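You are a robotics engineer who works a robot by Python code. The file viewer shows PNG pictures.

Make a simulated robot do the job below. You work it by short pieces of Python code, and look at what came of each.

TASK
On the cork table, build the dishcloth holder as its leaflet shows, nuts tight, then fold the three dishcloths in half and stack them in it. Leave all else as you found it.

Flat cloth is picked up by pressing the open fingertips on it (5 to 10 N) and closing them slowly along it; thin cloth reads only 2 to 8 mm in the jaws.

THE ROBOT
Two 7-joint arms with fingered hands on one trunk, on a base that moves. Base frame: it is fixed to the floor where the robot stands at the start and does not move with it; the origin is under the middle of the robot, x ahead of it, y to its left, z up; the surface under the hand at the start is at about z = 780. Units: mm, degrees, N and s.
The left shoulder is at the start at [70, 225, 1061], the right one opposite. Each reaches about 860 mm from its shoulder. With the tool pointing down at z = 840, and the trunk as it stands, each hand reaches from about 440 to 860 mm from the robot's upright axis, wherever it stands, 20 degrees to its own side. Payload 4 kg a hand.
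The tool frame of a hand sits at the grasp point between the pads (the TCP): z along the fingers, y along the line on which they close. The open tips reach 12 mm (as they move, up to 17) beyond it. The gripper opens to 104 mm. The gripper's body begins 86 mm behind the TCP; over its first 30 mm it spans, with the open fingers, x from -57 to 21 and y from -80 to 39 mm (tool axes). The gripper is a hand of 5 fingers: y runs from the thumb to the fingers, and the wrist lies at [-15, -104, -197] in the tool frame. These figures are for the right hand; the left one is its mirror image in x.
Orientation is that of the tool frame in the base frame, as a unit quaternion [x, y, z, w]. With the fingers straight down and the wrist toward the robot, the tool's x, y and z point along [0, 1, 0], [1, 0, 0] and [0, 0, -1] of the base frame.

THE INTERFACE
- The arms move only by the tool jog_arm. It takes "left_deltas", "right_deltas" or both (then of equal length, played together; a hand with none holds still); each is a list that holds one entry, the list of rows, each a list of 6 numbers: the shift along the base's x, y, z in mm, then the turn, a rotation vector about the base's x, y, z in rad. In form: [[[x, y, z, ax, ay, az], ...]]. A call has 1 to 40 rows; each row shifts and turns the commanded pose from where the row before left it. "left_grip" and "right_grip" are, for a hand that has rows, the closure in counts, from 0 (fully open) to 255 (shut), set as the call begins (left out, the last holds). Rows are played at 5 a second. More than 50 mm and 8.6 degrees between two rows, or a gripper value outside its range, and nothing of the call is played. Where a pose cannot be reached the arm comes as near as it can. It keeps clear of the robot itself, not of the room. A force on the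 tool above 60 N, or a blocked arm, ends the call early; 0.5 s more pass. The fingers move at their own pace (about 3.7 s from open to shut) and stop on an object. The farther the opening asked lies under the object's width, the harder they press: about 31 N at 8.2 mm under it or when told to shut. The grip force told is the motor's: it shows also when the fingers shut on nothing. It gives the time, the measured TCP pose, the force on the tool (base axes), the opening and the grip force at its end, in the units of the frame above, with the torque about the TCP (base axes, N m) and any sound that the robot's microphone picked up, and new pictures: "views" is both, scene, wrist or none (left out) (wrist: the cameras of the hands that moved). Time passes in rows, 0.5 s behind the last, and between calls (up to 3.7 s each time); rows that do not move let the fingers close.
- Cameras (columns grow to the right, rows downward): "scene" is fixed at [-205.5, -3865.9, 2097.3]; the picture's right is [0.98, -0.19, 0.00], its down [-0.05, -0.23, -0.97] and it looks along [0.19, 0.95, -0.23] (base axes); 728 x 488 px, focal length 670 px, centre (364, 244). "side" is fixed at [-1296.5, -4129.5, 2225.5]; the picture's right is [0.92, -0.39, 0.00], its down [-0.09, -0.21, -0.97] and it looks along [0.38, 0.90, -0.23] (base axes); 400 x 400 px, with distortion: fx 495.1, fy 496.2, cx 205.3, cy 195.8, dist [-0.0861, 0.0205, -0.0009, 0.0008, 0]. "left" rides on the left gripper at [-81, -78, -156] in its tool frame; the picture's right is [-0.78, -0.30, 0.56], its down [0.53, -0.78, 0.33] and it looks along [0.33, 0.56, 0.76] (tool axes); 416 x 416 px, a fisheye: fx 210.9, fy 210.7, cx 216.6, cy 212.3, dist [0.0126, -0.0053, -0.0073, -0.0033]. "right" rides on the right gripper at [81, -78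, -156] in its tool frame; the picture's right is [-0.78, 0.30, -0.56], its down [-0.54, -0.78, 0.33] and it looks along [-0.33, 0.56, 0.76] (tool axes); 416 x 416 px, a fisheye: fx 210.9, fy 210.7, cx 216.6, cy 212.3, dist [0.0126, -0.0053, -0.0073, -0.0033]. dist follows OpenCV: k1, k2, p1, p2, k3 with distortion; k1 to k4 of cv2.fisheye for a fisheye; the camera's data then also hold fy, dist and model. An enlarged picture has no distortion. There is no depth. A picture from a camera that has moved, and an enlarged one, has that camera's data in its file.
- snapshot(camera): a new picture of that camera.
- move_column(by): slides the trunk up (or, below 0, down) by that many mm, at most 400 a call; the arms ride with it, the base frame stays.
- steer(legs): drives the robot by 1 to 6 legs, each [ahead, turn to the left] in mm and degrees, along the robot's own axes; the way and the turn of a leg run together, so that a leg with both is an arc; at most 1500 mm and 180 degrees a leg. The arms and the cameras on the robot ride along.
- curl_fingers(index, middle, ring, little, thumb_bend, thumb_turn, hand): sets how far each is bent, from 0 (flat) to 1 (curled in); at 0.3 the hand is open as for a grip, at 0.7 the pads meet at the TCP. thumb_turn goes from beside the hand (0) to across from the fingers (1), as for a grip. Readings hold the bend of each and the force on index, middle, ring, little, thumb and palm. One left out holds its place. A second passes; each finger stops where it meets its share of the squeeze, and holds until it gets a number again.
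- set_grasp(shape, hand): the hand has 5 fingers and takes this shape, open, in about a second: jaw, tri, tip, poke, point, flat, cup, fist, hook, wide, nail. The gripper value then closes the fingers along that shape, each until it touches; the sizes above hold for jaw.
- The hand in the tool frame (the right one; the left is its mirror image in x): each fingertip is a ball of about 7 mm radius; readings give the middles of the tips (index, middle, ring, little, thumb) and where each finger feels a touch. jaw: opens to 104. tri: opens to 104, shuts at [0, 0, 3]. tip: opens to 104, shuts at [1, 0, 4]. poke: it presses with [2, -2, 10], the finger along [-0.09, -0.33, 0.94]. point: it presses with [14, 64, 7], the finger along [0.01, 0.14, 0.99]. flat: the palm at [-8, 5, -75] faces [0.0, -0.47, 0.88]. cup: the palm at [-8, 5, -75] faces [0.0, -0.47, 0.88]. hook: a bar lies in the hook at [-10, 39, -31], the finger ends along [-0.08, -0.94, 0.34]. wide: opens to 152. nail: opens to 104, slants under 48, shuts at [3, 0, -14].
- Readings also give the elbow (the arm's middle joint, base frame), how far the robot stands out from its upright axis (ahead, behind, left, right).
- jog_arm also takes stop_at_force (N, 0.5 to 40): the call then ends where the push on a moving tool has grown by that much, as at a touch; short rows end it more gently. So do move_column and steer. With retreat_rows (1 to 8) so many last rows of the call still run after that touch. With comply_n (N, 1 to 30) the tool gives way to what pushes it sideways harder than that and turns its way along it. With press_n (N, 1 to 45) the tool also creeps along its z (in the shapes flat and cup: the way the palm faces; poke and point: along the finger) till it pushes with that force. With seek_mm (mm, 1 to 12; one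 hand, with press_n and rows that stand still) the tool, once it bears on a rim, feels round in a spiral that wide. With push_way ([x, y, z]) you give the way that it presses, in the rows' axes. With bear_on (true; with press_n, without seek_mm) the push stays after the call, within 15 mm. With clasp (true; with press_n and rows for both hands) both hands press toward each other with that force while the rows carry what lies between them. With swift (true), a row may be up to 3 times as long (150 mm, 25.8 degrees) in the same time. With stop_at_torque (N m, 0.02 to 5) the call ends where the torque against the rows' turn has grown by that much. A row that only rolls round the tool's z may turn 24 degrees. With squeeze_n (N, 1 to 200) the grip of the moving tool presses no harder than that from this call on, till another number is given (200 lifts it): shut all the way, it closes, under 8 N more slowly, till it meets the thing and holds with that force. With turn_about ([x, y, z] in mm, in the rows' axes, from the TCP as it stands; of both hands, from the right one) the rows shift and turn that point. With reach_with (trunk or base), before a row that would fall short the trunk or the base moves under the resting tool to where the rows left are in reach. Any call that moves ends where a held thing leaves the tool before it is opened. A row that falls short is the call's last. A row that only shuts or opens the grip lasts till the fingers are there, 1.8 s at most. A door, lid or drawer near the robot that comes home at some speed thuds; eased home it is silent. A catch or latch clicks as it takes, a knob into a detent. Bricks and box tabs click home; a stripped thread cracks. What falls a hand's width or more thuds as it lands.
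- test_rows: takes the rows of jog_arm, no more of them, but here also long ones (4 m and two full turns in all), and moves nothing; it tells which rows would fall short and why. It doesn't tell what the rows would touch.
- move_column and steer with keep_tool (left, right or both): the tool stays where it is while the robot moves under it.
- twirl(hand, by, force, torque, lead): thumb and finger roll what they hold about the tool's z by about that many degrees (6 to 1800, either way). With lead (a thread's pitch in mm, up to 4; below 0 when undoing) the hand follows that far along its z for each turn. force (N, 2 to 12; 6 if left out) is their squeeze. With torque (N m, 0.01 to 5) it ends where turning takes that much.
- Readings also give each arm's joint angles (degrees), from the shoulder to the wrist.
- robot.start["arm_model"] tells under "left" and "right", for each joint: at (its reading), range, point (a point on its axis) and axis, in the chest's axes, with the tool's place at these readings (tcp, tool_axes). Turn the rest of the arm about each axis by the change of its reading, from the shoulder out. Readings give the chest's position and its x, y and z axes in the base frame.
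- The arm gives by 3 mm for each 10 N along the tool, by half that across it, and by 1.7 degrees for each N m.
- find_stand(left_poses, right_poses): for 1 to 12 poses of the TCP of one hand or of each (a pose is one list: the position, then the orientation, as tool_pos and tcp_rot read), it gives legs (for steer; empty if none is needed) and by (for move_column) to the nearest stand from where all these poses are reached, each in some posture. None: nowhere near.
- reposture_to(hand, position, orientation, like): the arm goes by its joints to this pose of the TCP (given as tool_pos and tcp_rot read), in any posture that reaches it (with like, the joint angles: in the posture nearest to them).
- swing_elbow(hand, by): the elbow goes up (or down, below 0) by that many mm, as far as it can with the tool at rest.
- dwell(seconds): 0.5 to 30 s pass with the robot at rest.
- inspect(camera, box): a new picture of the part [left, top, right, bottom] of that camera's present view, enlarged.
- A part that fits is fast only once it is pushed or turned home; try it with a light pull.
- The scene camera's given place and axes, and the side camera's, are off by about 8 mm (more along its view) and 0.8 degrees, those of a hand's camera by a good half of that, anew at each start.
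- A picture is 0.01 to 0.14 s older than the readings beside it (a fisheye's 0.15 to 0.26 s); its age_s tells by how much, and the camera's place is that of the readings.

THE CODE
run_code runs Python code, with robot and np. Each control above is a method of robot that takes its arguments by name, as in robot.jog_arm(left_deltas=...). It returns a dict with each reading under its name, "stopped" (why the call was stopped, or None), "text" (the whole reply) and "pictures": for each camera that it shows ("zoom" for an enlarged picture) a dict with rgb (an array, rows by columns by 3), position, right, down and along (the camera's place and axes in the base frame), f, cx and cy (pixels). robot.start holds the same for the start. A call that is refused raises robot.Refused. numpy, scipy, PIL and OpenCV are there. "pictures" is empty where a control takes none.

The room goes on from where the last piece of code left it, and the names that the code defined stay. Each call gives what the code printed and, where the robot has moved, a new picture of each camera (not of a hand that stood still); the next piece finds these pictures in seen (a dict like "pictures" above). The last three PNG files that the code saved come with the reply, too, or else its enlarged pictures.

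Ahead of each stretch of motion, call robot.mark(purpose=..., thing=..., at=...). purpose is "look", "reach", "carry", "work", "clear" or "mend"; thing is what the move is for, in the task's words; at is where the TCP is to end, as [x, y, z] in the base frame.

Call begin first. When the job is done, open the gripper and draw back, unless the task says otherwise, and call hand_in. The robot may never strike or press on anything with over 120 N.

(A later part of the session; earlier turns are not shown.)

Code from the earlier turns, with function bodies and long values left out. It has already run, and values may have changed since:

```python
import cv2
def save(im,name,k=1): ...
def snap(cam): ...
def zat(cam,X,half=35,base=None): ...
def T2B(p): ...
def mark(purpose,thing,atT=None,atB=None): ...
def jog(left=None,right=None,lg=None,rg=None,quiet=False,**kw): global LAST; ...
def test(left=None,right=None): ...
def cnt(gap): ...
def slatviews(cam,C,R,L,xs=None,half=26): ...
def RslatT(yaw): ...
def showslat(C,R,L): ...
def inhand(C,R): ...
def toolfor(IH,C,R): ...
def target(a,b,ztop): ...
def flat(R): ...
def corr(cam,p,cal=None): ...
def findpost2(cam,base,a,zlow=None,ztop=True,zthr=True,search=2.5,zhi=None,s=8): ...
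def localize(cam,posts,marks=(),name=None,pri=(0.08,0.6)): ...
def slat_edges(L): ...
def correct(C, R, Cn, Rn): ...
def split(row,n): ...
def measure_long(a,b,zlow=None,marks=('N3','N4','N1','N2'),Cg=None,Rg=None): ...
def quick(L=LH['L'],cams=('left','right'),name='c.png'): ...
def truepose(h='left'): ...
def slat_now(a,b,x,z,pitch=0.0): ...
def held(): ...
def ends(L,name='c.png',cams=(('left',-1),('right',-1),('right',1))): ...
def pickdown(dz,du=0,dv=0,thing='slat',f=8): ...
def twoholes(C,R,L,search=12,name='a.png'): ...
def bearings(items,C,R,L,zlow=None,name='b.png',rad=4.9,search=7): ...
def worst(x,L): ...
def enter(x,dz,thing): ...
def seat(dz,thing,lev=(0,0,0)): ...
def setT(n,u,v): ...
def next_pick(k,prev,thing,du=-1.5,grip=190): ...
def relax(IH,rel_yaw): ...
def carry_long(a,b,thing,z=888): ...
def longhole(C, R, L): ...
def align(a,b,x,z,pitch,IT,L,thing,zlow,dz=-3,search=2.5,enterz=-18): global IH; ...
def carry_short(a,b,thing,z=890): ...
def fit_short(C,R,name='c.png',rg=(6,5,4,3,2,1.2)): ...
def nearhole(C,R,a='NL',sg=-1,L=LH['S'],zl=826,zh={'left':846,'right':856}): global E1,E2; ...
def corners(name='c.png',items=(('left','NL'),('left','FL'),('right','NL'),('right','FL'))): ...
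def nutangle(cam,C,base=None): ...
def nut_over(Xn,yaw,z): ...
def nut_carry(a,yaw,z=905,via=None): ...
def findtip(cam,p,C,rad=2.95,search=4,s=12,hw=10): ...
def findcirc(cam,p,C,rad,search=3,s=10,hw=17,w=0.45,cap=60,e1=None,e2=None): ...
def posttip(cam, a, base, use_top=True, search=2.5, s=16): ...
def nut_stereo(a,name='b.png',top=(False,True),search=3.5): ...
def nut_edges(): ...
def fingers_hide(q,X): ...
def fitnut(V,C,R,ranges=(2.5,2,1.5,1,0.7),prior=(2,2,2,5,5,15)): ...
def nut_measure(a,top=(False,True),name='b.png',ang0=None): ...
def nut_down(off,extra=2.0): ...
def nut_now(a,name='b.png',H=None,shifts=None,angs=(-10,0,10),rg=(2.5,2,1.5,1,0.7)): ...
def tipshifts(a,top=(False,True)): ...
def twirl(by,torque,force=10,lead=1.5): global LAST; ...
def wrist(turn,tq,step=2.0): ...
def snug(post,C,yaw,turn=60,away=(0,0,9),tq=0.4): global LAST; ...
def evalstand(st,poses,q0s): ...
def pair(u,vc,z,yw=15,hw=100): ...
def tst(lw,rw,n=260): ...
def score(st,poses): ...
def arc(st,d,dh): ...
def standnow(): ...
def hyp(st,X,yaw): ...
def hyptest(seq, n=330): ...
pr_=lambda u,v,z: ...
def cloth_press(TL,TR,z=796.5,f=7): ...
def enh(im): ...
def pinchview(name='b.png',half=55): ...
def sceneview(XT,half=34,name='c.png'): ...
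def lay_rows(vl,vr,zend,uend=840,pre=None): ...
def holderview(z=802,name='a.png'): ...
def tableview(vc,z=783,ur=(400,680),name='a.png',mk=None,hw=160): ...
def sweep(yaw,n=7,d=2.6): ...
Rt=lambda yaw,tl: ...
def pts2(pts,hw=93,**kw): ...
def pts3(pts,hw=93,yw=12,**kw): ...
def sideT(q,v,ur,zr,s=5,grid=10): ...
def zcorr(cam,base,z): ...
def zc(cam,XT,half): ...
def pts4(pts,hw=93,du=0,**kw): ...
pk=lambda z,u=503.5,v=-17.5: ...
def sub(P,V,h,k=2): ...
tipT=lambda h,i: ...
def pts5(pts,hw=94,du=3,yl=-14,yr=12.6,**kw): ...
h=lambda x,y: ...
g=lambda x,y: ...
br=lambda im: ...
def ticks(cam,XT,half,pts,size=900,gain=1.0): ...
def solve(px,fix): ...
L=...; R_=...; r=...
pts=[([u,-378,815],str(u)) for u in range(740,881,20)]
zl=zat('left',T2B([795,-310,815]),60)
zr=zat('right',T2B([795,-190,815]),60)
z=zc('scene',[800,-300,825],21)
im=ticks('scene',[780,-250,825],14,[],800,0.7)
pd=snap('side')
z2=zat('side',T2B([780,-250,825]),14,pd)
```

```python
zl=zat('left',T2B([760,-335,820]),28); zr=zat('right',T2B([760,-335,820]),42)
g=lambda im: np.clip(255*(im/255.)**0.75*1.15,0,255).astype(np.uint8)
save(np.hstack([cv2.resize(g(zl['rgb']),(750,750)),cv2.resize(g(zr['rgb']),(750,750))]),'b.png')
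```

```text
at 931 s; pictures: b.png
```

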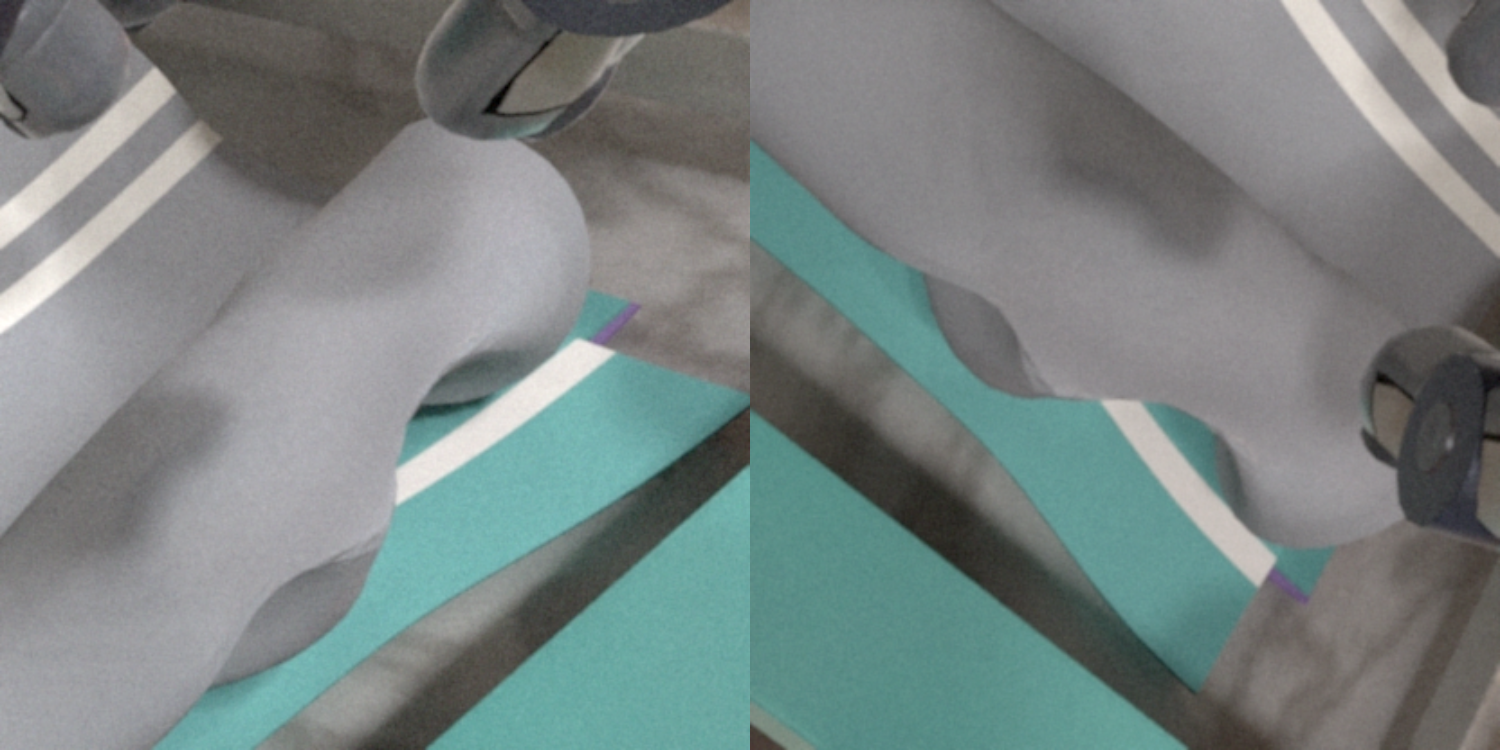

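```python
L,R_=pts5([(745,-249,925,-3),(690,-249,955,-6),(610,-249,965,-8)],du=3,v=18,w=4)
print(len(L)); test(L,R_)
mark('clear','dishcloth holder',[610,-155,965])
r=jog(L,R_,lg=0,rg=0)
print(r['stopped'])
```

```text
13
every row is in reach
left fingertips at the last pose, as now bent (base frame): [[644.0, 94.0, 964.0], [641.0, 110.0, 964.0], [638.0, 126.0, 969.0], [637.0, 141.0, 982.0], [601.0, 93.0, 959.0]]
right fingertips at the last pose, as now bent (base frame): [[711.0, -59.0, 964.0], [721.0, -73.0, 965.0], [731.0, -86.0, 969.0], [740.0, -99.0, 982.0], [680.0, -89.0, 960.0]]
t 933.6 stopped None []
left T [ 610.1 -154.8  965.2] yaw -13.85 zax [ 0.137 -0.003 -0.991] F [ 0.1  0.1 -0.5] gap 96.9 gf 0.0 ff [0.0, 0.0, 0.0, 0.0, 0.0, 0.0]
   tips [[-5.1, 57.9, 2.9], [11.4, 59.3, 4.8], [28.5, 59.8, 1.2], [43.3, 57.1, -19.2], [0.7, -58.2, 1.7]] q [102.0, 10.0, -85.0, 110.0, 59.0, -91.0, 85.0] elb [ 526.  193. 1128.] chestz 1059.1
right T [ 612.4 -342.6  965.7] yaw 12.69 zax [ 0.136  0.002 -0.991] F [ 0.  -0.2  1.2] gap 98.0 gf 0.0 ff [0.1, 0.0, 0.1, 0.1, 0.0, 0.1]
   tips [[5.8, 58.0, 3.2], [-10.6, 59.0, 4.2], [-27.2, 59.8, 0.2], [-42.6, 56.8, -19.2], [0.0, -60.2, 1.2]] q [77.0, 76.0, -57.0, 130.0, -109.0, 75.0, -139.0] elb [ 302. -608. 1049.] chestz 1059.1
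None
at 934 s; pictures: scene, right, left, side
```

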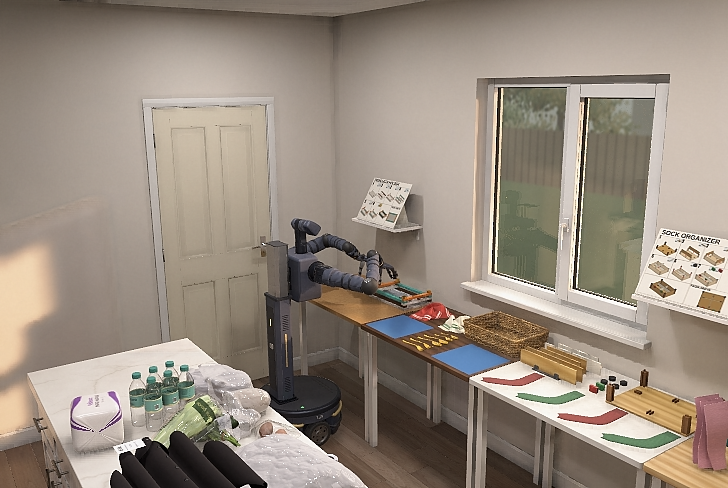

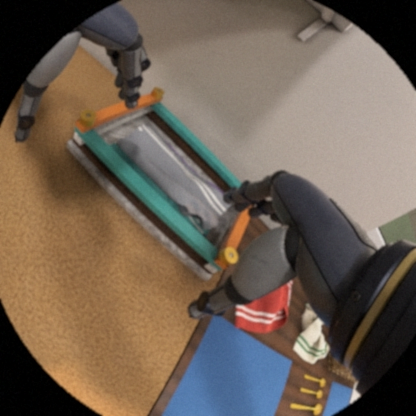

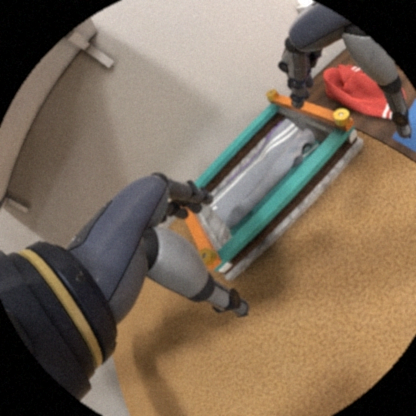

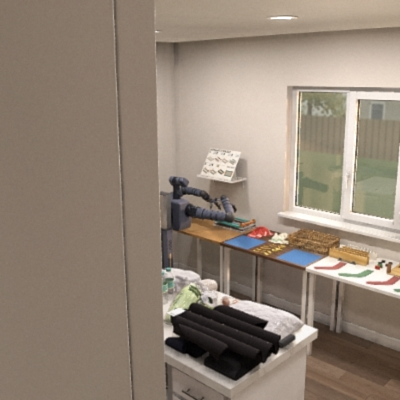

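```python
holderview(818,'a.png')
im=ticks('scene',[790,-250,825],24,[],800,0.8); save(im,'c.png')
zl=zat('left',T2B([795,-249,820]),62); zr=zat('right',T2B([795,-249,820]),62)
save(np.hstack([cv2.resize(zl['rgb'],(800,800)),cv2.resize(zr['rgb'],(800,800))]),'b.png')
```

```text
at 937 s; pictures: a.png, c.png, b.png
```

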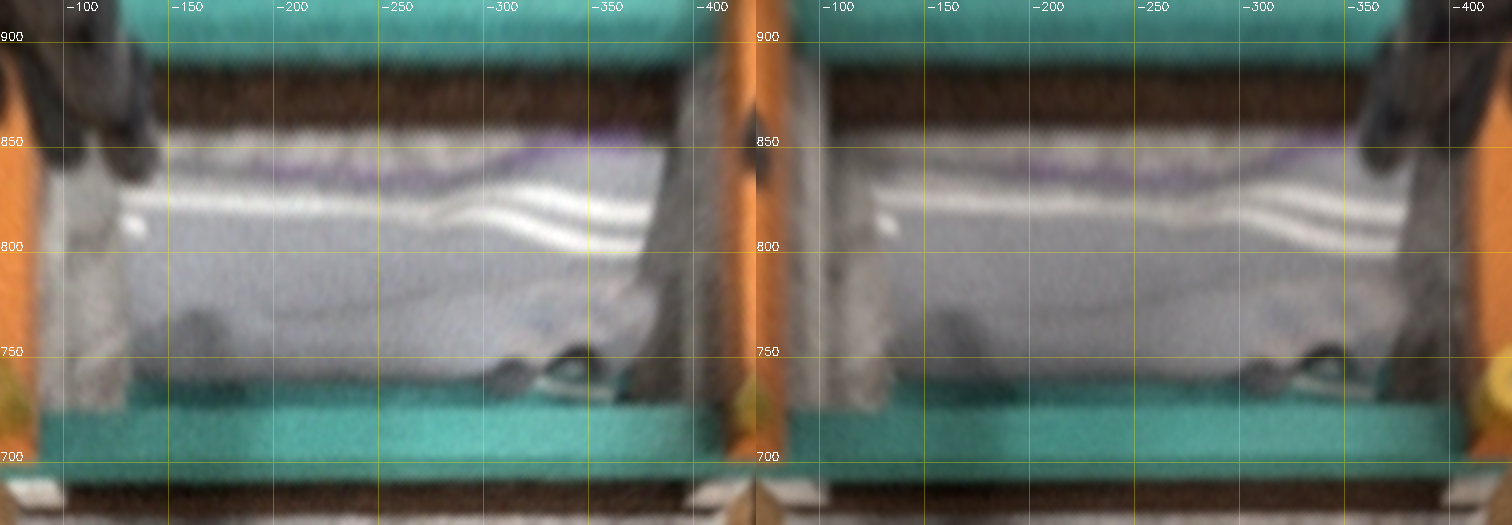

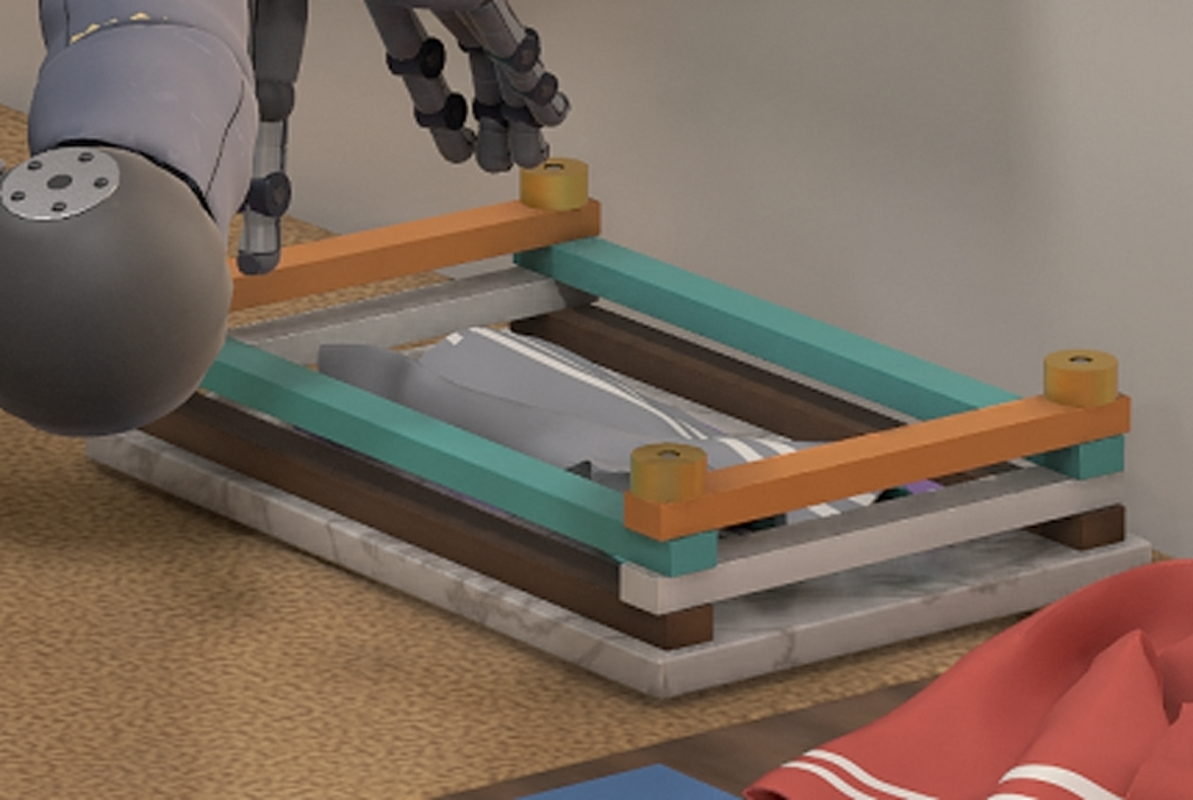

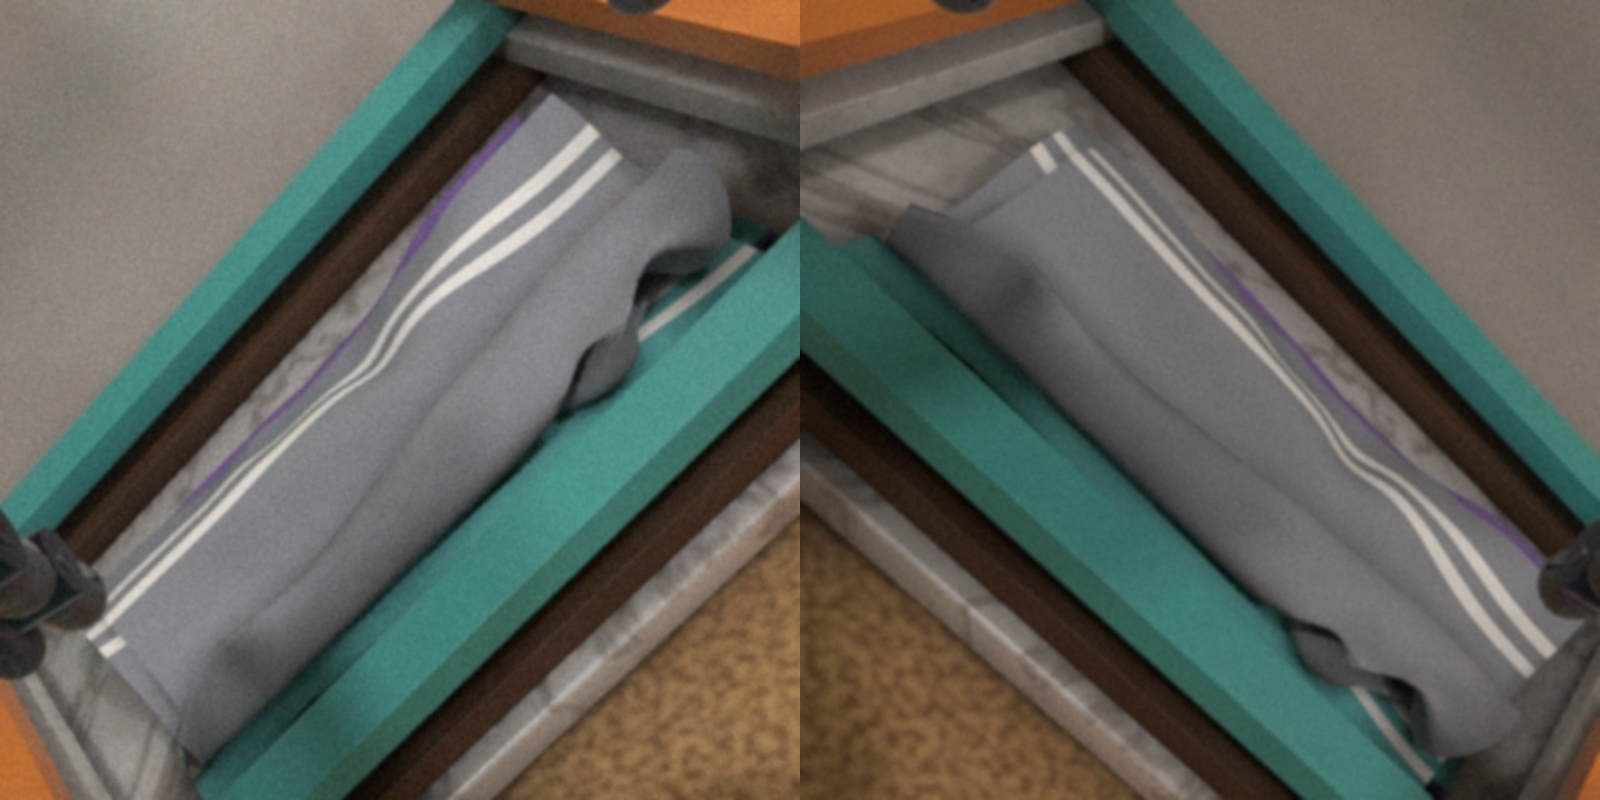

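```python
p0=robot.start['pictures']['scene']['rgb']; p1=snap('scene')['rgb']
a=cv2.resize(p0[160:460,230:728],None,fx=2.4,fy=2.4,interpolation=cv2.INTER_CUBIC); b=cv2.resize(p1[160:460,230:728],None,fx=2.4,fy=2.4,interpolation=cv2.INTER_CUBIC)
save(np.vstack([a,b]),'a.png')
r=robot.inspect(camera='scene',box=[345,170,425,230])
save(cv2.resize(r['pictures']['zoom']['rgb'],None,fx=1.7,fy=1.7,interpolation=cv2.INTER_CUBIC),'b.png')
tableview(-100,780,(340,960),'c.png')
```

```text
at 941 s; pictures: a.png, b.png, c.png
```

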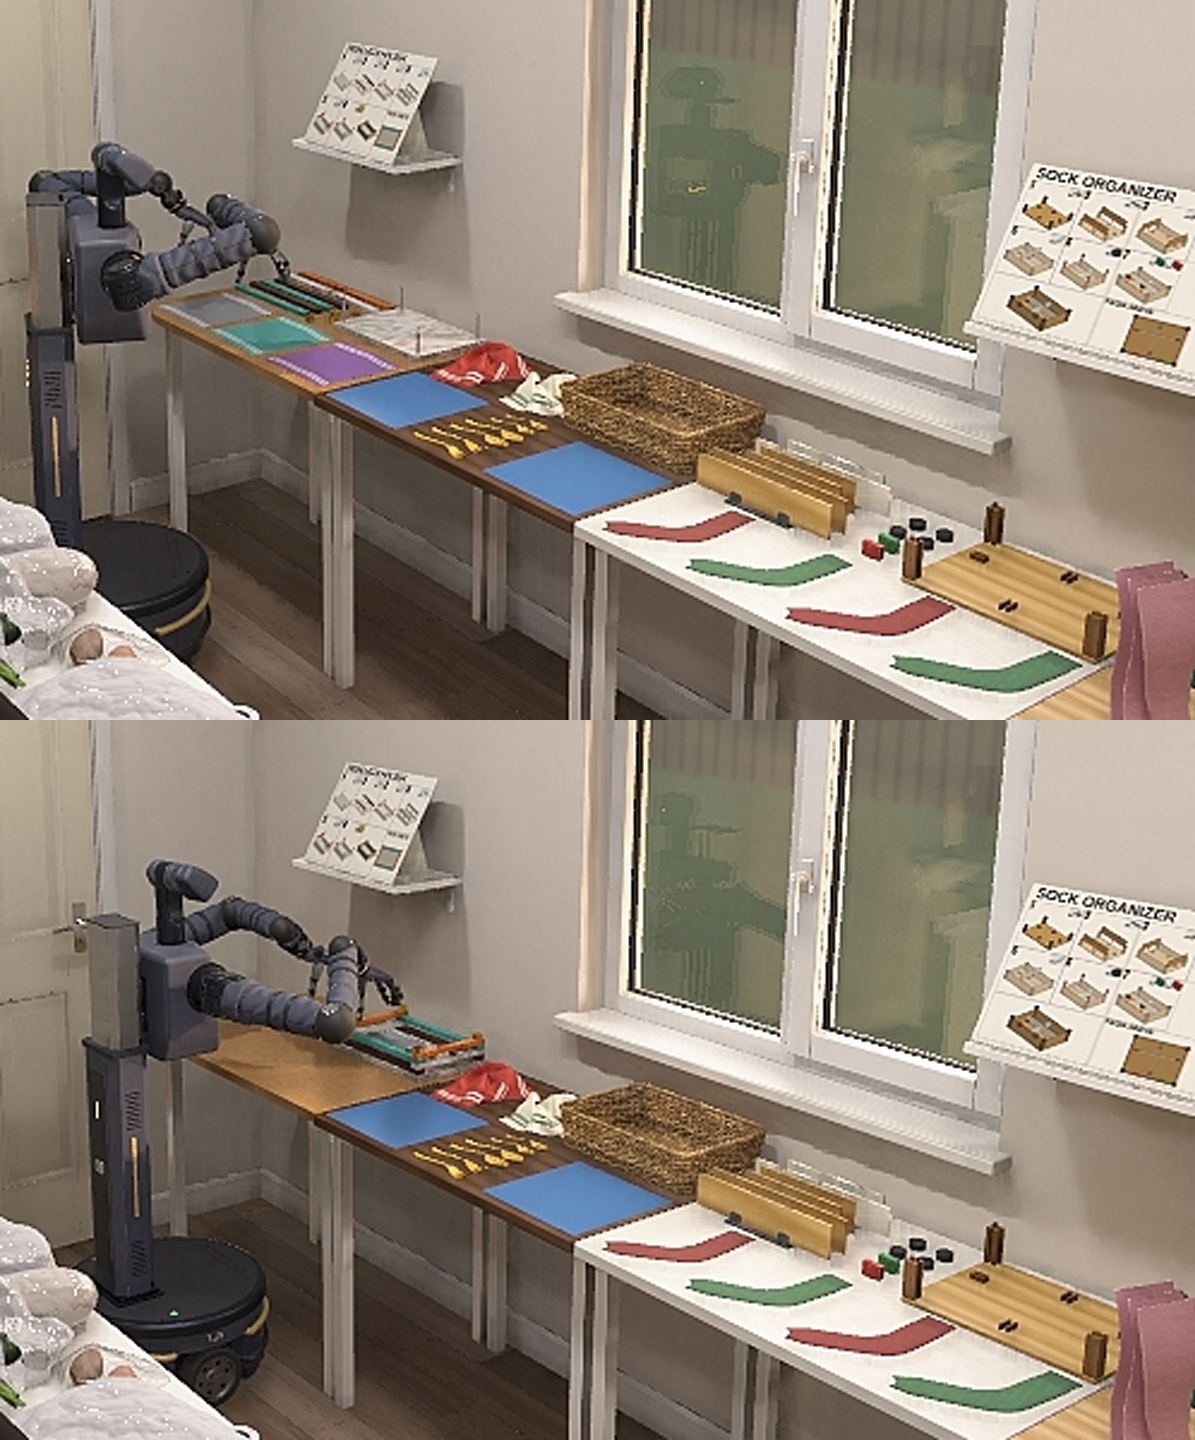

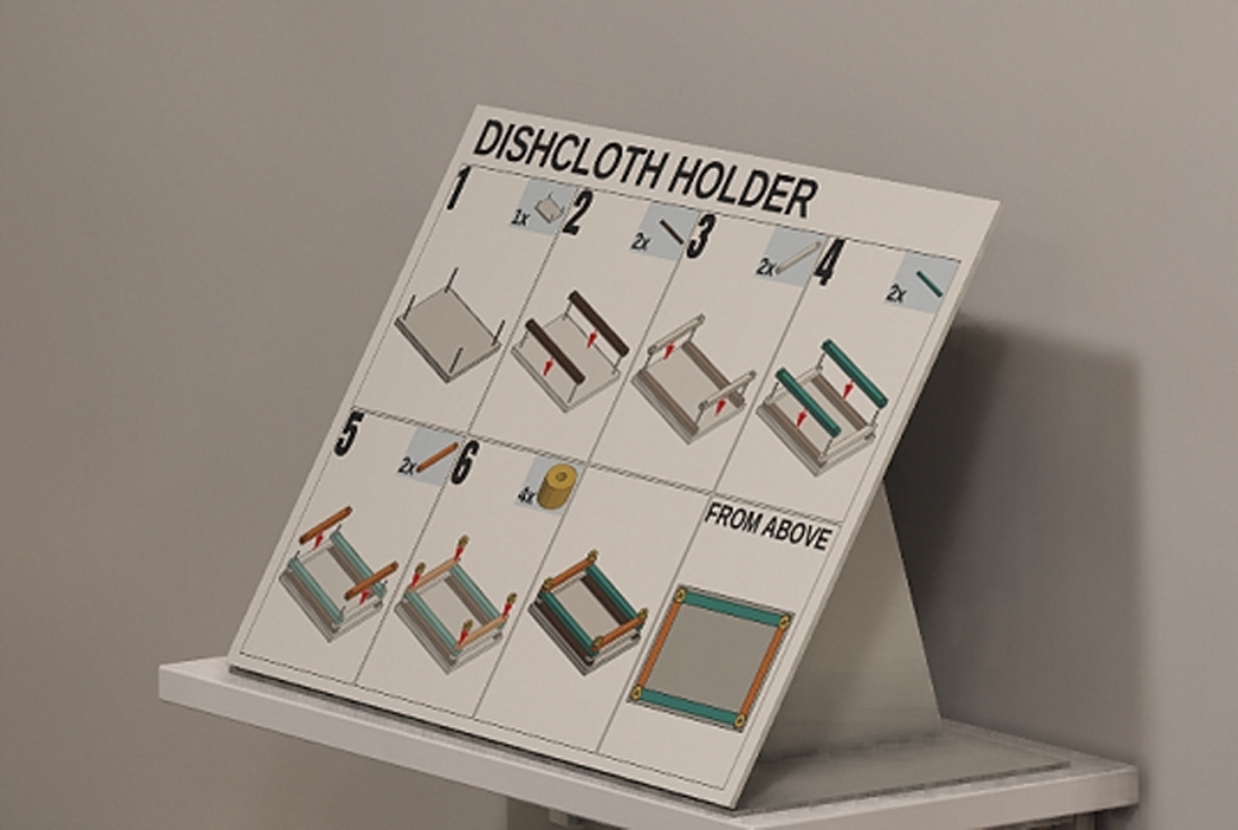

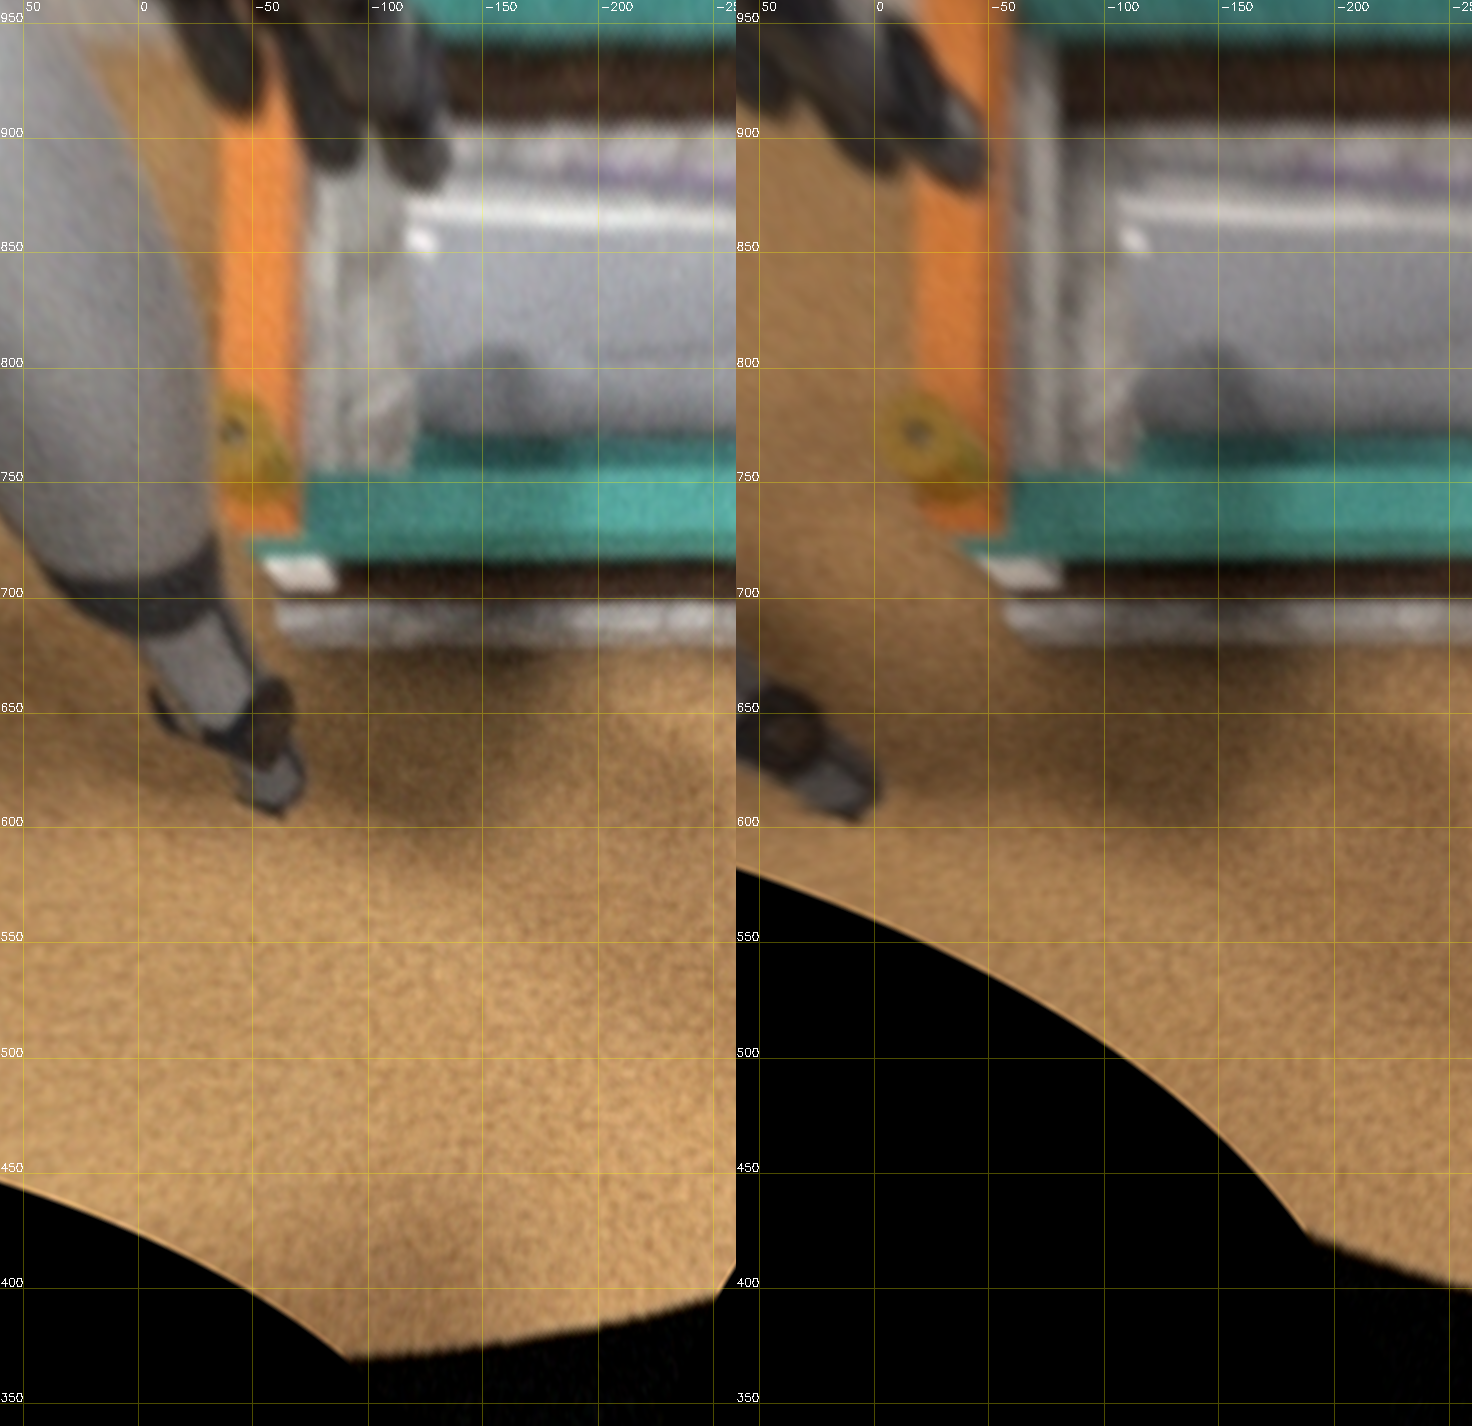

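Request:
hand_in()

```text
Handed in.
```

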